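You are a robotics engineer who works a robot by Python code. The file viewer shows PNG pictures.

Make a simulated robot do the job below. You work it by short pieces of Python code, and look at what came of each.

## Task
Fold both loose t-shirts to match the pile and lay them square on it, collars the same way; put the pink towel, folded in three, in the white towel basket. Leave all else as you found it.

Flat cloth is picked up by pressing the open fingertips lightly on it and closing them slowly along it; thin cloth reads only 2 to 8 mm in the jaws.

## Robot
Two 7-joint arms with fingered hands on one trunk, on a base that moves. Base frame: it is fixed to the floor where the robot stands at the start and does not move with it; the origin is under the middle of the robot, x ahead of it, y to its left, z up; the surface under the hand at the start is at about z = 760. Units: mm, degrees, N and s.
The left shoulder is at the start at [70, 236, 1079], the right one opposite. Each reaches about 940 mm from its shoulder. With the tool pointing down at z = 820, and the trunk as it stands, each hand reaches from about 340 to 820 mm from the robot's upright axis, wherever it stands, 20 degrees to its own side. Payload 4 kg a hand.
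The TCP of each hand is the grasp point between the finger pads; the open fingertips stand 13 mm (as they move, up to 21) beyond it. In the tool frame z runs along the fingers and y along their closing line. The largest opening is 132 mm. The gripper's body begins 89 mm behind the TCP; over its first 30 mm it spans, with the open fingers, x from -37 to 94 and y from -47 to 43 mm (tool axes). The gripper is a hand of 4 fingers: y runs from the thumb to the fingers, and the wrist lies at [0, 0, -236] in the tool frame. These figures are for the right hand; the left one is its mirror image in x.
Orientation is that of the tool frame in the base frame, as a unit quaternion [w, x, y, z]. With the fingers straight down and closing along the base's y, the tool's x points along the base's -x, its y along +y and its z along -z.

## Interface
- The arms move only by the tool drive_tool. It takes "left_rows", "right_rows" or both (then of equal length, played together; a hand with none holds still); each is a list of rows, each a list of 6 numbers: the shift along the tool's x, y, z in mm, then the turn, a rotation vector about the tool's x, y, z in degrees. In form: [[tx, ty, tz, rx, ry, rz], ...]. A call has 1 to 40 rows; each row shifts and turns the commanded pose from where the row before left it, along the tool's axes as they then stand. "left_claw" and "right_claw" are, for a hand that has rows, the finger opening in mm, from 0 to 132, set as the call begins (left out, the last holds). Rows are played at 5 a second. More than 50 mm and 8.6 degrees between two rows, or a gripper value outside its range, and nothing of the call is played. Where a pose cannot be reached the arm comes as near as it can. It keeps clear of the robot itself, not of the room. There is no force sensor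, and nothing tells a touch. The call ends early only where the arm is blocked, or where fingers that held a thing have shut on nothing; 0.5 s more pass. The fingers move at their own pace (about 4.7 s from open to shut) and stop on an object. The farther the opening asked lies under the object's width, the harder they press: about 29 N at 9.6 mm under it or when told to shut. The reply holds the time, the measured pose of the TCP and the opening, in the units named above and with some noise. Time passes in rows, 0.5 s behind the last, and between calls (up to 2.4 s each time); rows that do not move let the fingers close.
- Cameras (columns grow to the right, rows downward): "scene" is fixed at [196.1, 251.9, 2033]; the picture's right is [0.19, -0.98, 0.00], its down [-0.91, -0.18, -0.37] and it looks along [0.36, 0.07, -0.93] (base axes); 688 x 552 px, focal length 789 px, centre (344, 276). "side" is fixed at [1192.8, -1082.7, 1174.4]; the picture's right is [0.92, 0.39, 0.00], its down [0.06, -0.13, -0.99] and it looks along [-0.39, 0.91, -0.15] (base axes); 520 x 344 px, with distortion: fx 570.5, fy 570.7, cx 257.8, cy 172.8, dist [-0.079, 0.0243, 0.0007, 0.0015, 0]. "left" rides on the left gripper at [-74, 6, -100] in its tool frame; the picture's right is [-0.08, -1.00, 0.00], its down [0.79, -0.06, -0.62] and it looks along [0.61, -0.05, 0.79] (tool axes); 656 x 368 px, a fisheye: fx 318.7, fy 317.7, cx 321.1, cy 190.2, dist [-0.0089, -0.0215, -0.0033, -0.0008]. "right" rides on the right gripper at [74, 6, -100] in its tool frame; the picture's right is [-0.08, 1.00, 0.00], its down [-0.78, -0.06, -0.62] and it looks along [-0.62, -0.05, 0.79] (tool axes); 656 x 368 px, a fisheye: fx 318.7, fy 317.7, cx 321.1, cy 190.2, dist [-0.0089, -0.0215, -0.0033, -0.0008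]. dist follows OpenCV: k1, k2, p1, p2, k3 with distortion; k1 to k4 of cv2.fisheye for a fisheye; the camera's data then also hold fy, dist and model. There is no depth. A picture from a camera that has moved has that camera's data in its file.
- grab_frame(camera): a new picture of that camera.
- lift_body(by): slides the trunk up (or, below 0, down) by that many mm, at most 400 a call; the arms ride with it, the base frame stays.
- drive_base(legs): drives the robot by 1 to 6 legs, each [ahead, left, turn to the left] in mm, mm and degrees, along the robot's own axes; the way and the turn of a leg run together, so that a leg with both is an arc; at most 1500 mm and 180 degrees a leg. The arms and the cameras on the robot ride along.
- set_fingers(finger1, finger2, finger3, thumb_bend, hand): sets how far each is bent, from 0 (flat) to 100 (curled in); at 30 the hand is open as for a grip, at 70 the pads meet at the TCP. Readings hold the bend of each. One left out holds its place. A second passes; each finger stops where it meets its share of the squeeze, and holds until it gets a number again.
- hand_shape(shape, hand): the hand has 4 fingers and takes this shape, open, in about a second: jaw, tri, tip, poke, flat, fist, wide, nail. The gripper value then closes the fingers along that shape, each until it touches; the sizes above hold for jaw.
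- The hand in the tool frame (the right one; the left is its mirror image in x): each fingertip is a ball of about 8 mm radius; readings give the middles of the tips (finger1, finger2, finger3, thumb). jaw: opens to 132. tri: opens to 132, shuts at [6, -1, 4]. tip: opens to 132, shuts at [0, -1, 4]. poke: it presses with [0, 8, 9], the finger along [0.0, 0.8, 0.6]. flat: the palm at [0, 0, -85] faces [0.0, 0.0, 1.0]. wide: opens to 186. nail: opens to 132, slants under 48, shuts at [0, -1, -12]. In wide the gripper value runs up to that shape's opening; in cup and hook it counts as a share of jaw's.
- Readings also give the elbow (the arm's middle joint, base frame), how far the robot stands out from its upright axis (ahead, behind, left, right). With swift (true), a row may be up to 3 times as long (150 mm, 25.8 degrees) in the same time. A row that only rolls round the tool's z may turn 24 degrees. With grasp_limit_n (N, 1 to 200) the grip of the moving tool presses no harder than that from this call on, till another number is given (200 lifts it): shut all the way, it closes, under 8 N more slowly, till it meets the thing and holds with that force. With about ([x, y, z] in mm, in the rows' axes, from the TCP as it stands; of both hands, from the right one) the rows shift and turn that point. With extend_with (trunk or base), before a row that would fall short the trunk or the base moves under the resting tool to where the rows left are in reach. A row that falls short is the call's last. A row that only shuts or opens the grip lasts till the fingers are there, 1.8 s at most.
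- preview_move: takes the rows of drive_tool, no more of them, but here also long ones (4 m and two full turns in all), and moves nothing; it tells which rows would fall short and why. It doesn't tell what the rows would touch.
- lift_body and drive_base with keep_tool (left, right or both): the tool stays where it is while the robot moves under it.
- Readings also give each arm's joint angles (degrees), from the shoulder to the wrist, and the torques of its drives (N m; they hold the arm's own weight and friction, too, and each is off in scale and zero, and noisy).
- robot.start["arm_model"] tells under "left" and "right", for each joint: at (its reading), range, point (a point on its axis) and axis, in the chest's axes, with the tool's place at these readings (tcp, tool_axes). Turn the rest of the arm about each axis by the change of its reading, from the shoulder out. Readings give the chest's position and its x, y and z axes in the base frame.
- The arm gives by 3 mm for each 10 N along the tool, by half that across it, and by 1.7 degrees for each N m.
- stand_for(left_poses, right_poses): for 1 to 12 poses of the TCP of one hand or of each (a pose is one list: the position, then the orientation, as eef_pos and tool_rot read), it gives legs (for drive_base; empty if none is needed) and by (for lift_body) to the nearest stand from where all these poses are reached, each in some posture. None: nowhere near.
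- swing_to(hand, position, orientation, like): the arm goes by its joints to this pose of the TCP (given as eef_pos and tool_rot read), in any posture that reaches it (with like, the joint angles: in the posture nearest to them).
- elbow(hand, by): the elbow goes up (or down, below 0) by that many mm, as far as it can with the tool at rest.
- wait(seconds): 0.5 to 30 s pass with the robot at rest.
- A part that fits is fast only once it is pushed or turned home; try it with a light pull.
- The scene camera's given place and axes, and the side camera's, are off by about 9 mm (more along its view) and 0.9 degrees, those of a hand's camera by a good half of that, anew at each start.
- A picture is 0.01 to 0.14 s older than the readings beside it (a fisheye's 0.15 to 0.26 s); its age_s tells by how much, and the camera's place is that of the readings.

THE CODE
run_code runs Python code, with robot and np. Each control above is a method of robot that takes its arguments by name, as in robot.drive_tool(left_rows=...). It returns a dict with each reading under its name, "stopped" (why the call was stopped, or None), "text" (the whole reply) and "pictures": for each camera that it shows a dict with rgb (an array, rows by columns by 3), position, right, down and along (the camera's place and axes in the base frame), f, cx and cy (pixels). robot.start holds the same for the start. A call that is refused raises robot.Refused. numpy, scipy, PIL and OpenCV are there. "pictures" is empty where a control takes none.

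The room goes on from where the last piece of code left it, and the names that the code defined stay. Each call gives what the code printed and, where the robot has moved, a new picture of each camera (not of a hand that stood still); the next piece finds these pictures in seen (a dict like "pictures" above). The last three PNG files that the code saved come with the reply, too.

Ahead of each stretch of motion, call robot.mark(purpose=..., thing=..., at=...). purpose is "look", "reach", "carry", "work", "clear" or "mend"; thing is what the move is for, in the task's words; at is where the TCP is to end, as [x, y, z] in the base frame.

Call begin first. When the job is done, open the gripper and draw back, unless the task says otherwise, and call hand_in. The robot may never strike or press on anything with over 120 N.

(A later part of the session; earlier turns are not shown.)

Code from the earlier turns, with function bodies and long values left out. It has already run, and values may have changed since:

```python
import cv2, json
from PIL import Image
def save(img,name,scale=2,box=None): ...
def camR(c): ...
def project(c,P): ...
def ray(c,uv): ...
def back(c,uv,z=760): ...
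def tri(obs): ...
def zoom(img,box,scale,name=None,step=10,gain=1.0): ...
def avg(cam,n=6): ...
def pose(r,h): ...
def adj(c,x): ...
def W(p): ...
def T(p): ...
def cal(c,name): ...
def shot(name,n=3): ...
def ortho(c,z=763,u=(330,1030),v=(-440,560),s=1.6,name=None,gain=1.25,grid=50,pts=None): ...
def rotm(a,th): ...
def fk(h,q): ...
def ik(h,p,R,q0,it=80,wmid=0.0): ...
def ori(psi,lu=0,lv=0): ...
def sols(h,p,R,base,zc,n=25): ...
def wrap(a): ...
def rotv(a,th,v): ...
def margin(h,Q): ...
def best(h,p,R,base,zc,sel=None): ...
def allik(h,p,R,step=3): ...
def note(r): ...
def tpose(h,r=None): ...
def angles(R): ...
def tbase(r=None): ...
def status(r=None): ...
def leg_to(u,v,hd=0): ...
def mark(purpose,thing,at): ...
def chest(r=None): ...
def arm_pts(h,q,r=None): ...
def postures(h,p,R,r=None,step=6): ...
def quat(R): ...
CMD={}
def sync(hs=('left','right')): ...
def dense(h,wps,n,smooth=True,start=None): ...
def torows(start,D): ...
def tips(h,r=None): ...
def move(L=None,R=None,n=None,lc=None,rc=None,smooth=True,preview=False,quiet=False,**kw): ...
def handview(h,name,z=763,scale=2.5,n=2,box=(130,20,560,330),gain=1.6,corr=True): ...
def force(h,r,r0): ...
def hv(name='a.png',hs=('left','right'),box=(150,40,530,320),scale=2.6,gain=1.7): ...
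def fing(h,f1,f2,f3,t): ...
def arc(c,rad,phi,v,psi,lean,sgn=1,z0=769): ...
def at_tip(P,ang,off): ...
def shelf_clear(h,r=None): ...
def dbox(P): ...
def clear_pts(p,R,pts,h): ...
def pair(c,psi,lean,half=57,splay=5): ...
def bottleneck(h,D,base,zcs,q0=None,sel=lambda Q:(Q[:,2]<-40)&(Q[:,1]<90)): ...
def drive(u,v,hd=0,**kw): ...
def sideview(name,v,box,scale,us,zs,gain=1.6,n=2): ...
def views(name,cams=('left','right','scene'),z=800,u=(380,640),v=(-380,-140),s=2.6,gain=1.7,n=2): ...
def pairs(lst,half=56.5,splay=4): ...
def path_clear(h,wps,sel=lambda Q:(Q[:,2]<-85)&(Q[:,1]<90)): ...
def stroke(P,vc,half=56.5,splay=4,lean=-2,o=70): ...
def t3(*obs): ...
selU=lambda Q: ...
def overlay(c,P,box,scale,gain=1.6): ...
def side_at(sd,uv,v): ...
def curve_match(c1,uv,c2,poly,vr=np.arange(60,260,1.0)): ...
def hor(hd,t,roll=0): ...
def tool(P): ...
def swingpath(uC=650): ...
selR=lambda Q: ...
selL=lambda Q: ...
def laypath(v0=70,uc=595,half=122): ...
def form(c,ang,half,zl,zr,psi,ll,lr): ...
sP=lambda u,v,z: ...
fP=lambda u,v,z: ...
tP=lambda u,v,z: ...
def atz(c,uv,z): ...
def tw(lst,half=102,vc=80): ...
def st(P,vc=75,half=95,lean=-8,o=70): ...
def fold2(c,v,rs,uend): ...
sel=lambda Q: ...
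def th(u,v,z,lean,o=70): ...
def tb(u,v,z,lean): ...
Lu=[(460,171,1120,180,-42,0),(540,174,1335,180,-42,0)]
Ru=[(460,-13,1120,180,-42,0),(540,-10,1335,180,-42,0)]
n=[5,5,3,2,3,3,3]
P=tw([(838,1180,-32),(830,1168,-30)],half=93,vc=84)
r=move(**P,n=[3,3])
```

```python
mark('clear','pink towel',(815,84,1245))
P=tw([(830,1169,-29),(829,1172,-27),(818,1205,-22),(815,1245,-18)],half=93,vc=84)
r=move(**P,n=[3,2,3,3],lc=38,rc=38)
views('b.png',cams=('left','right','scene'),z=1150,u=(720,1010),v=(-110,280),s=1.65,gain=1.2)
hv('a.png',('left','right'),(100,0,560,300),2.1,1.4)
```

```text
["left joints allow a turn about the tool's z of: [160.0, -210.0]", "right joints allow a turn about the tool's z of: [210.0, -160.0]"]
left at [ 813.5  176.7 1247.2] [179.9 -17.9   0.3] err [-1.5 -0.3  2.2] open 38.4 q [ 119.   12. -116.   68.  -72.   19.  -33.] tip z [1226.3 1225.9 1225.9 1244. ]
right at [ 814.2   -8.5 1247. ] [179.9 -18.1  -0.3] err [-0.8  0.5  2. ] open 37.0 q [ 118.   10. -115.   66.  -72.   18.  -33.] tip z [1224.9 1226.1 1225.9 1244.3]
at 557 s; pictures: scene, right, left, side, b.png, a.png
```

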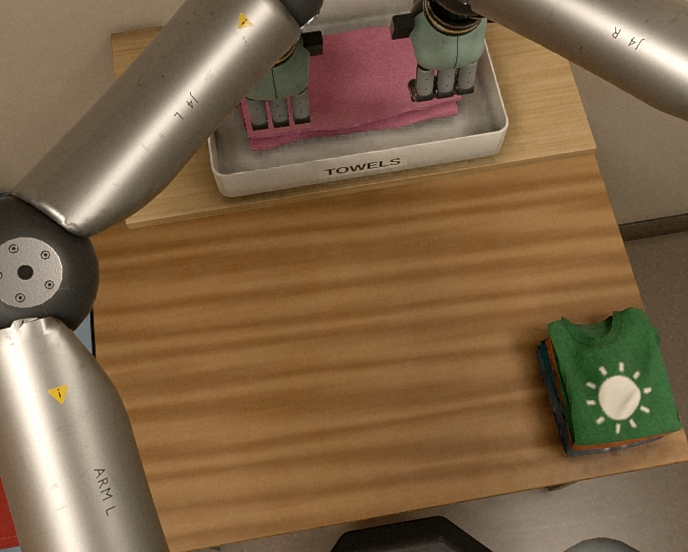

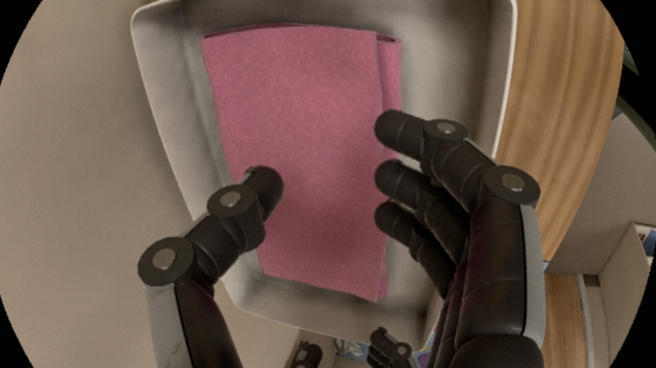

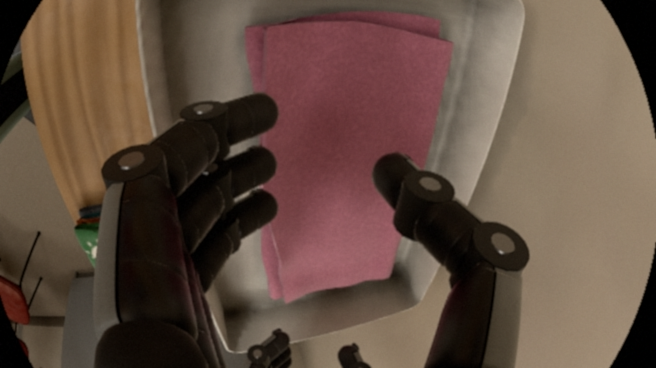

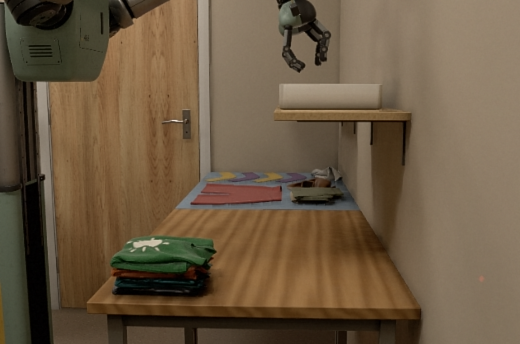

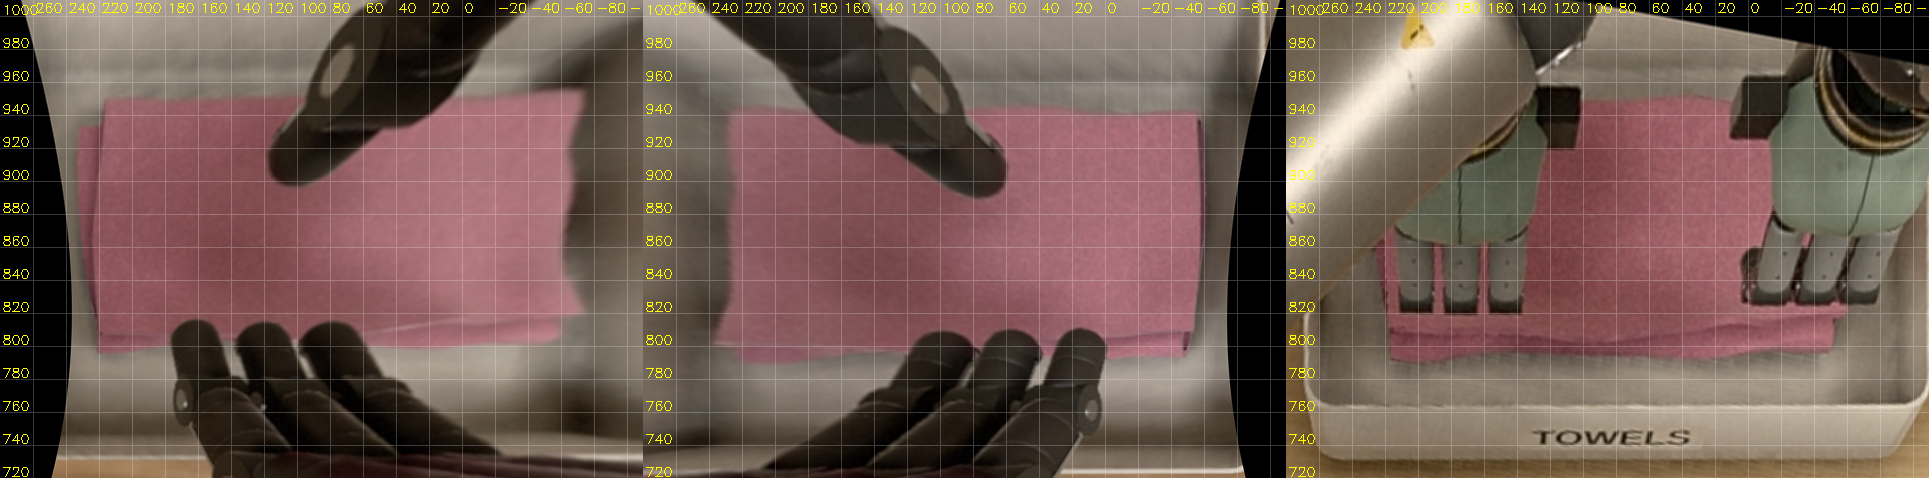

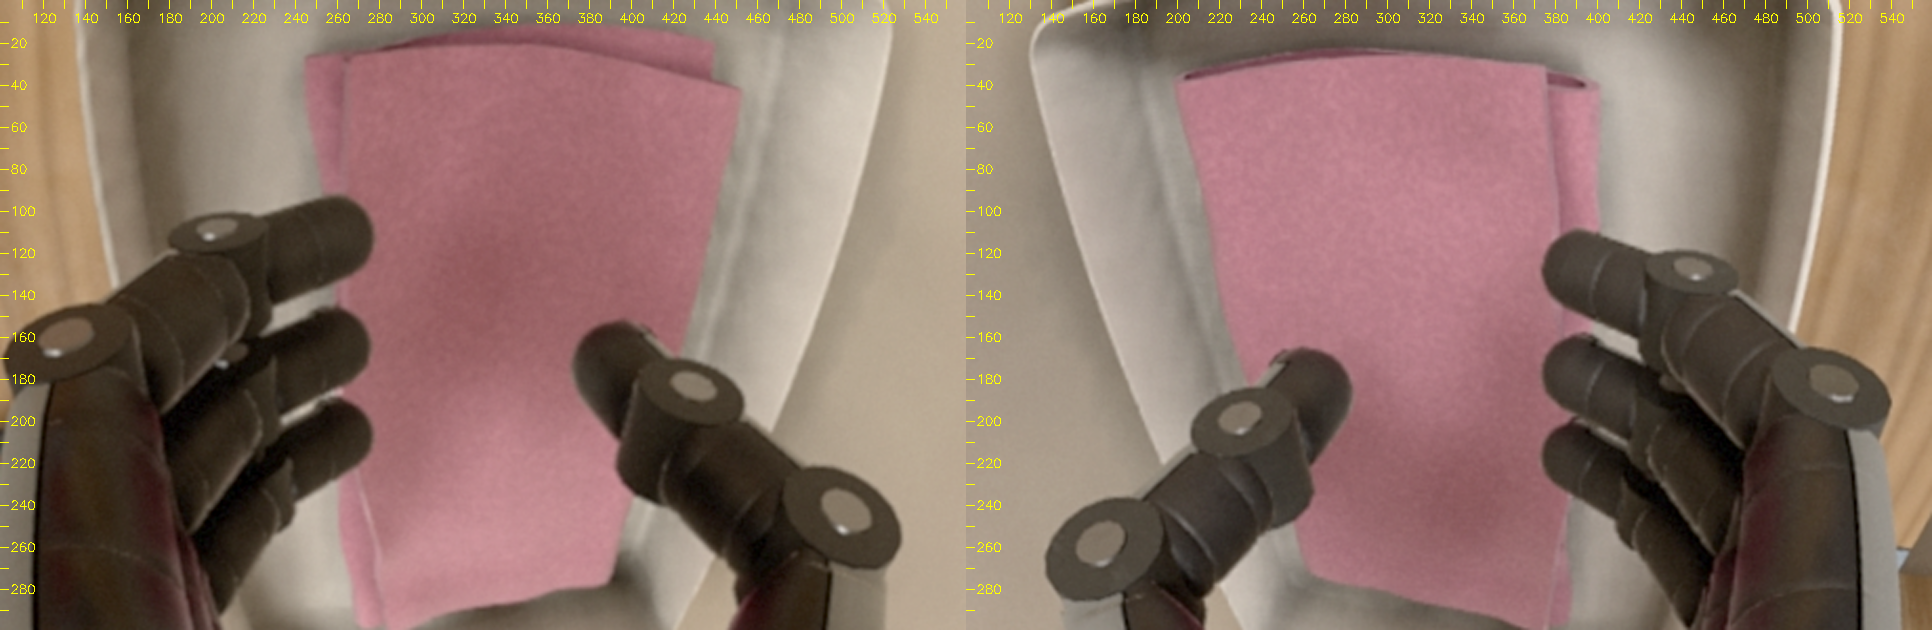

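```python
mark('clear','pink towel',(500,84,1250))
Lw=[(770,190,1275,180,-28,0),(640,230,1255,180,-30,0)]; Rw=[(770,-22,1275,180,-28,0),(640,-62,1255,180,-30,0)]
move(L=Lw,R=Rw,n=[4,7],preview=True)
r=move(L=Lw,R=Rw,n=[4,7],lc=100,rc=100)
drive(-80,77,0)
sc=shot('scene',4); sd=shot('side',4)
s0=robot.start['pictures']
Image.fromarray(np.hstack([s0['scene']['rgb'],sc['rgb'].astype(np.uint8)])).save('a.png')
Image.fromarray(np.hstack([cv2.resize(s0['side']['rgb'],None,fx=1.8,fy=1.8),cv2.resize(sd['rgb'].astype(np.uint8),None,fx=1.8,fy=1.8)])).save('b.png')
Image.fromarray(np.hstack([ortho(sc,z=1148,u=(720,1000),v=(-120,290),s=2.2,gain=1.2,grid=20),ortho(sc,z=845,u=(350,630),v=(-400,-120),s=2.2,gain=1.6,grid=20)])).save('c.png')
```

```text
left rows 11 max step 24.8 3.3
right rows 11 max step 24.8 3.3
every row is in reach
["left joints allow a turn about the tool's z of: [170.0, -170.0]", "right joints allow a turn about the tool's z of: [170.0, -170.0]"]
left at [ 638.6  230.3 1256.4] [179.9 -29.7   0.3] err [-1.4  0.3  1.4] open 99.6 q [ 134.   37. -112.  127.  -72.    0.   -2.] tip z [1215.1 1215.9 1214.3 1274.6]
right at [ 639.6  -62.3 1256.4] [179.9 -30.1   0.1] err [-0.4 -0.3  1.4] open 99.6 q [ 132.   34. -111.  126.  -73.    0.   -0.] tip z [1214.5 1214.9 1213.8 1274.5]
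t 561.8 base [-81.5  81.2  -0.1] chest z 1389.4
left [ 450.3  231.6 1257.8] [179.9 -30.2   0.2] open 99.6 q [ 133.6   36.7 -112.5  126.9  -71.9    0.    -1.9] elbow [ 212.3  498.5 1584.8]
right [ 451.3  -61.2 1257.2] [179.9 -30.2   0.1] open 99.6 q [ 132.5   34.1 -111.3  125.8  -72.6    0.    -0.2] elbow [ 220.5 -327.7 1587.1]
at 562 s; pictures: scene, right, left, side, a.png, b.png, c.png
```

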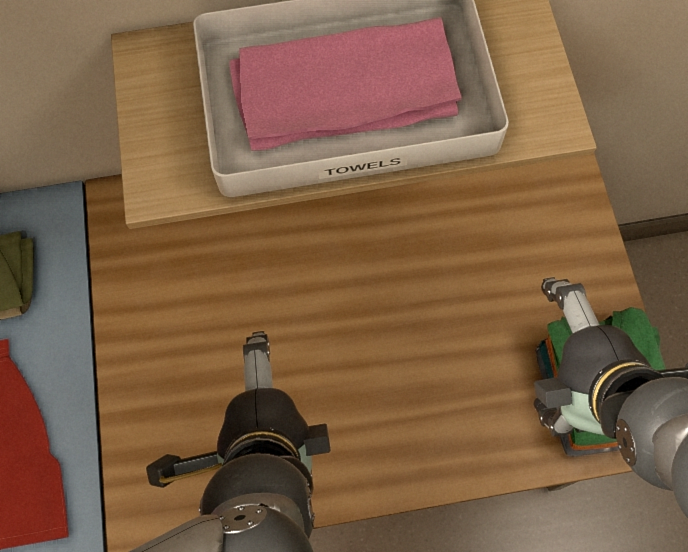

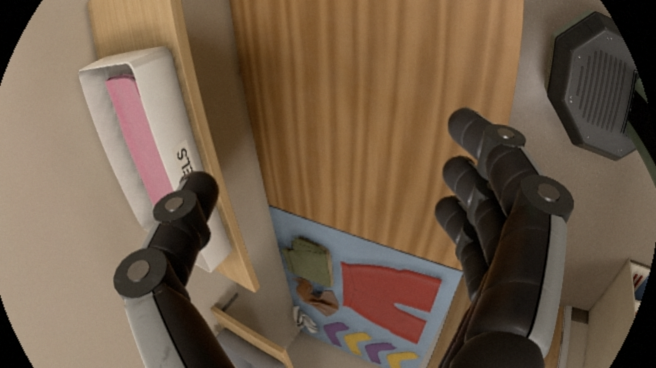

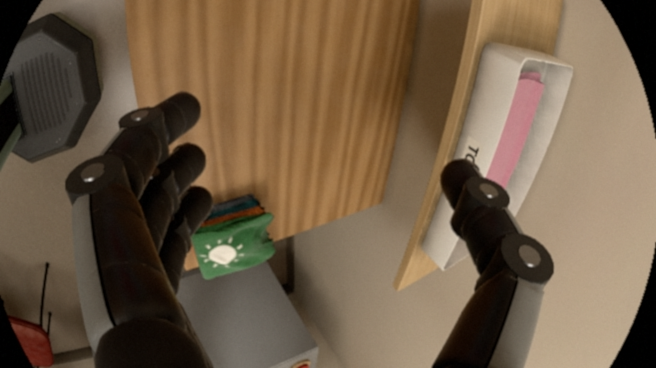

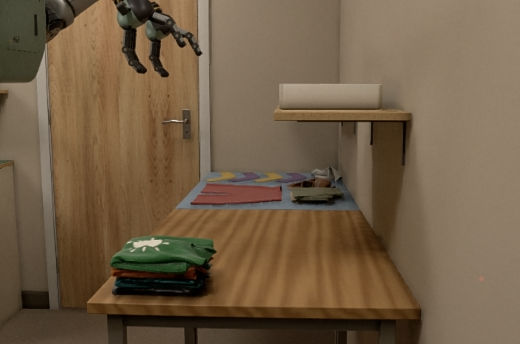

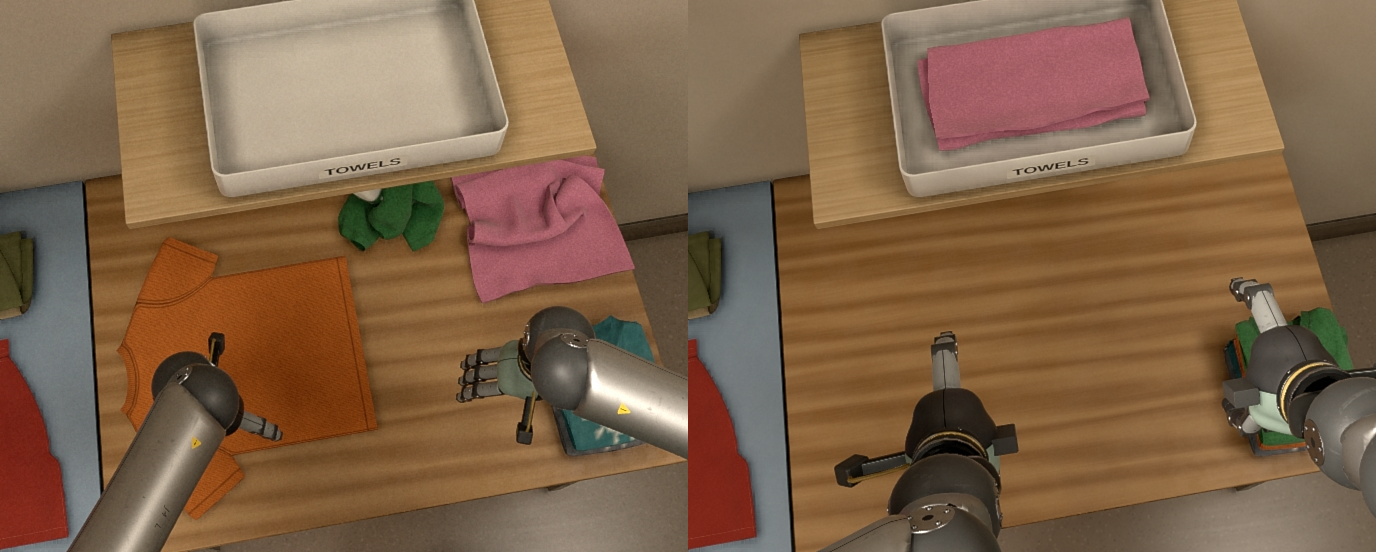

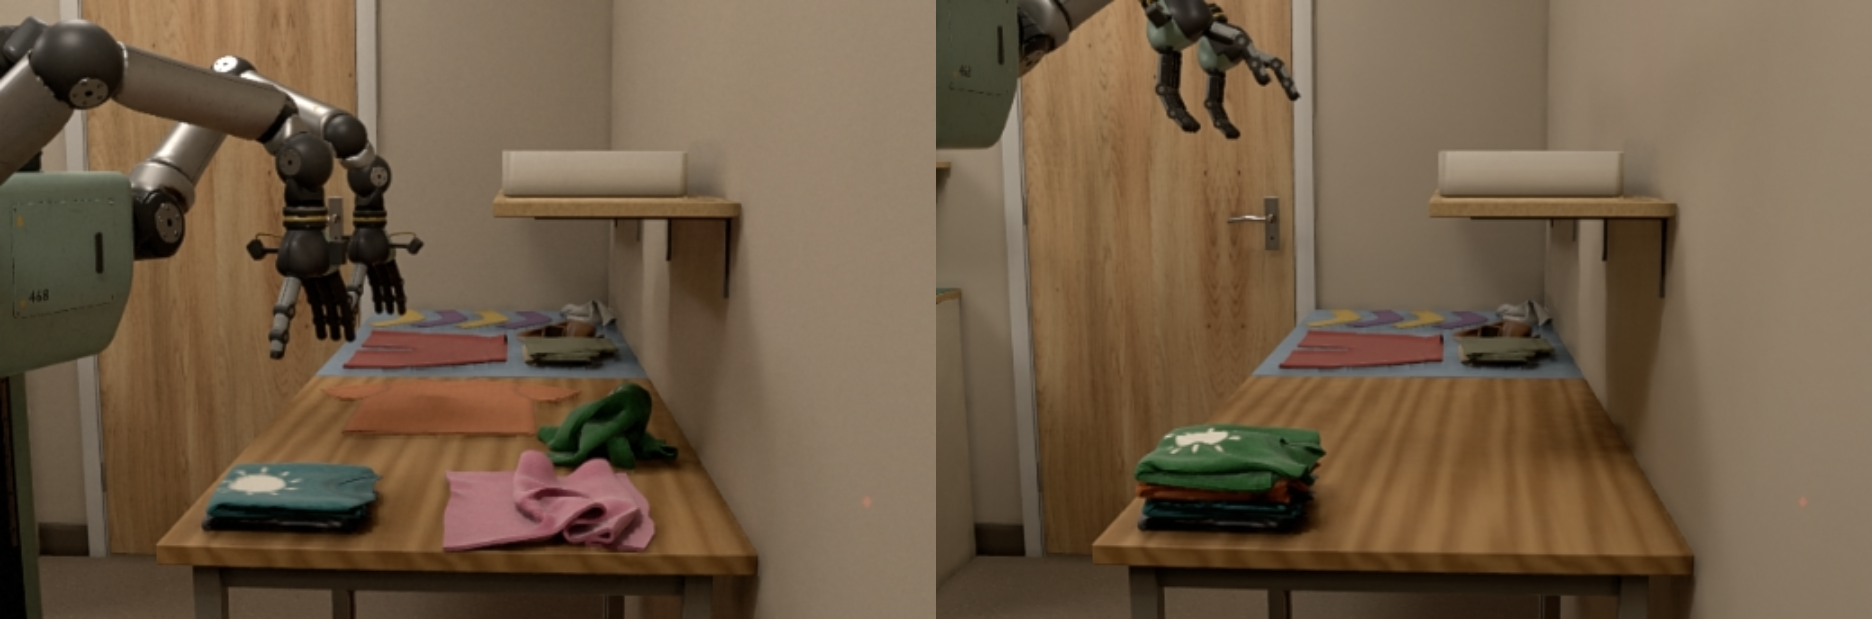

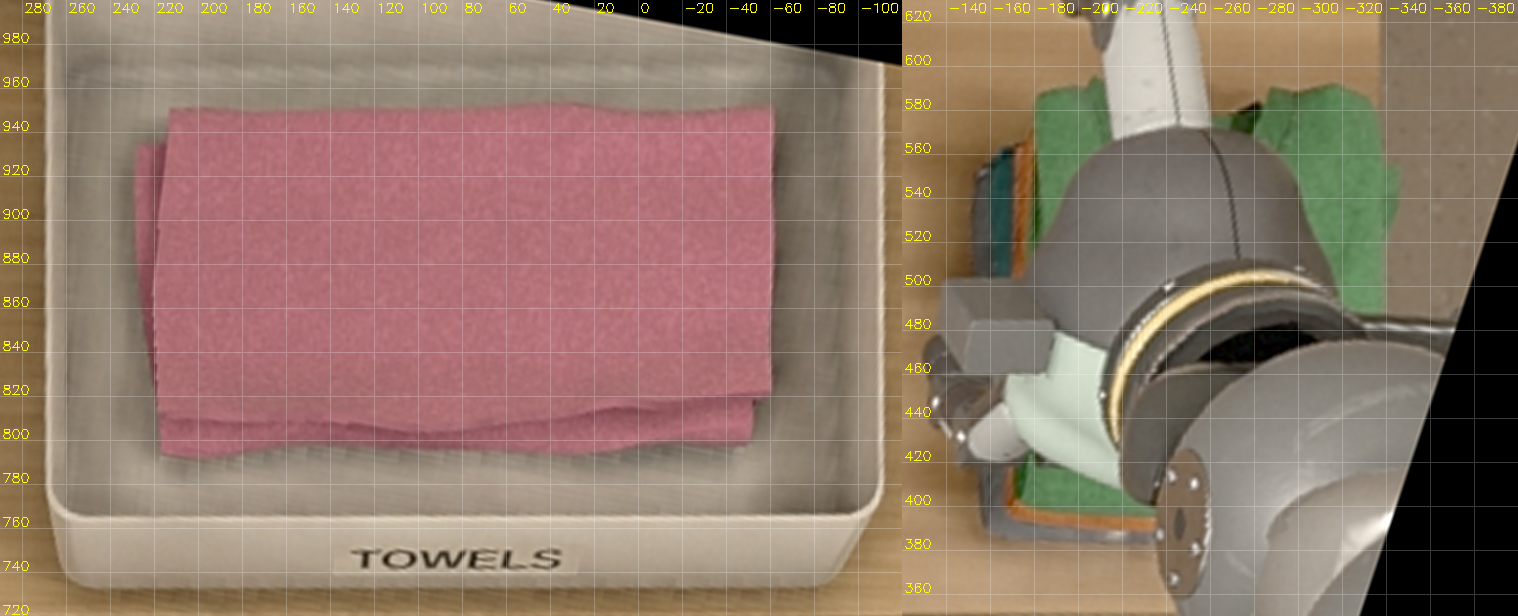

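```python
sideview('a.png',-340,(90,215,250,310),8,[400,500,600],[760,800,840,880])
L_=shot('left',3); zoom(L_['rgb'],(170,180,310,290),8,'b.png',gain=1.6)
print(t3((L_,(224,253)),(sd,(147,242.5))))
```

```text
(array([ 463.2, -258.2,  852.5]), array([5.5, 5.5]))
at 562 s; pictures: a.png, b.png
```

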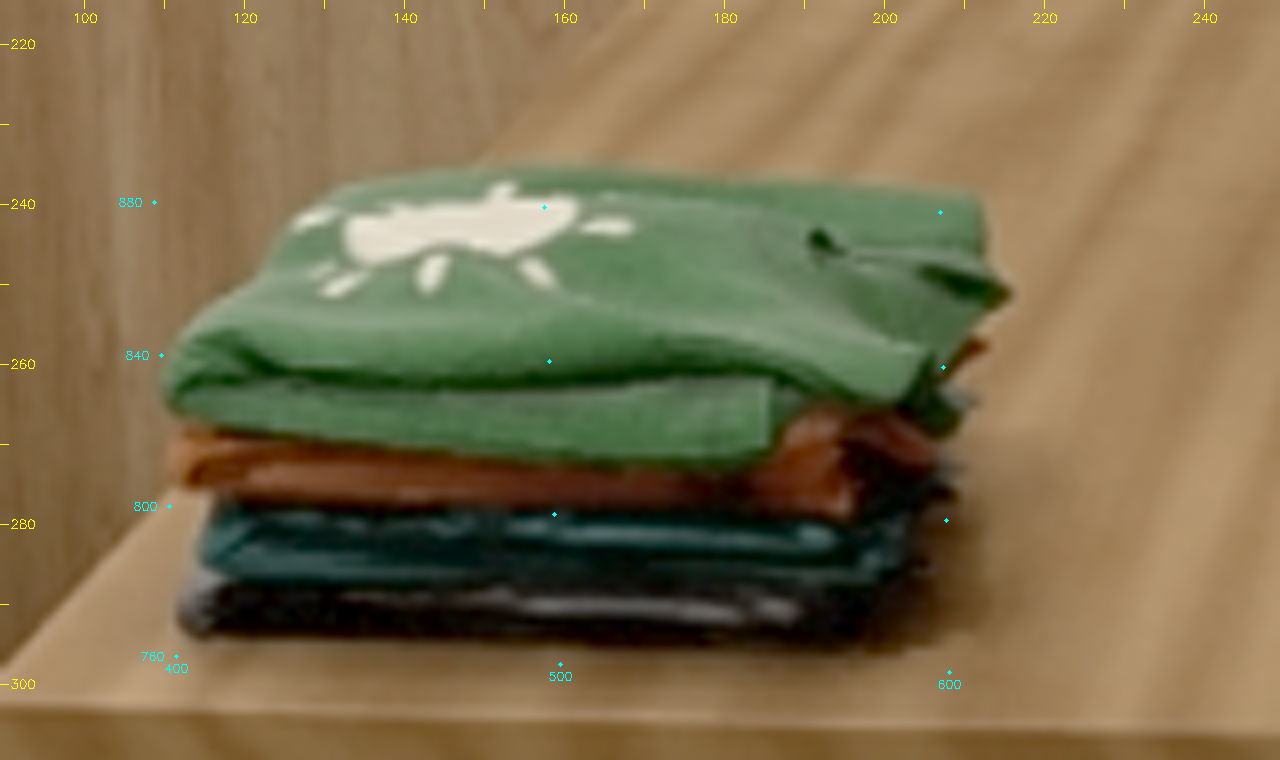

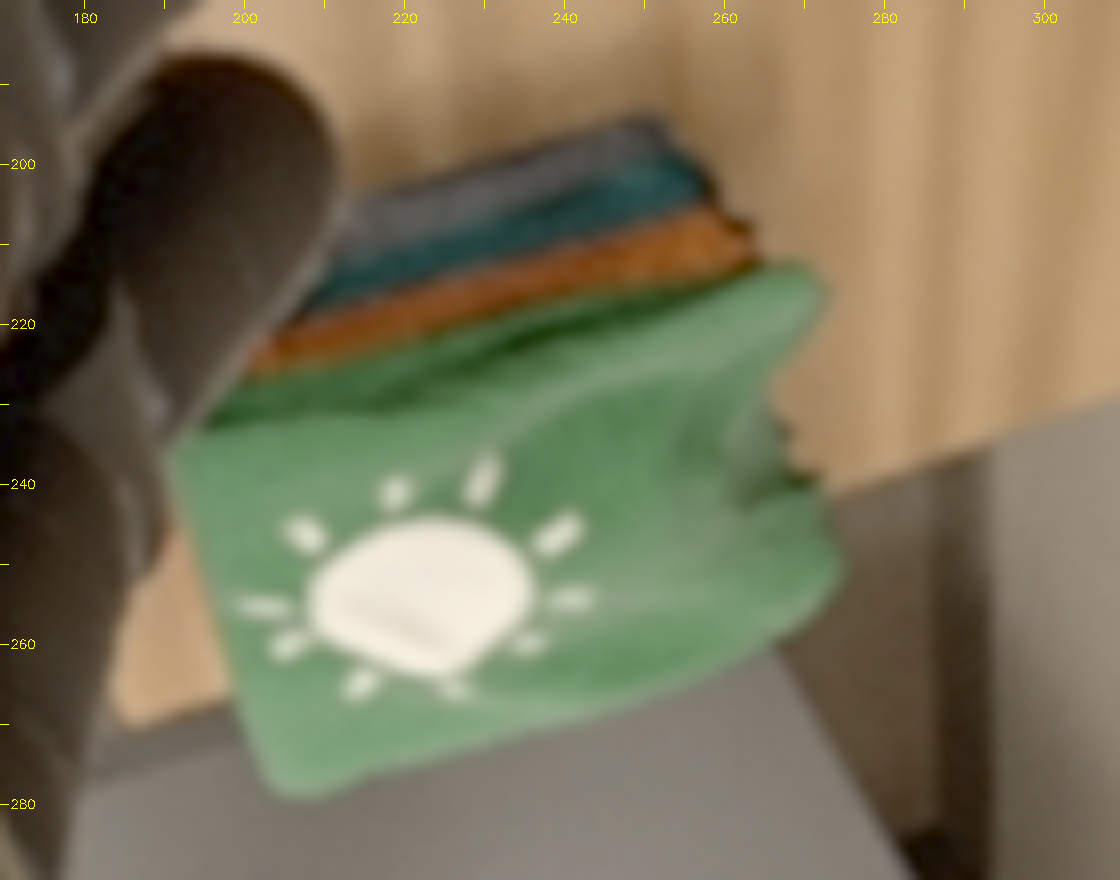

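Request:
hand_in()

```text
Handed in.
```

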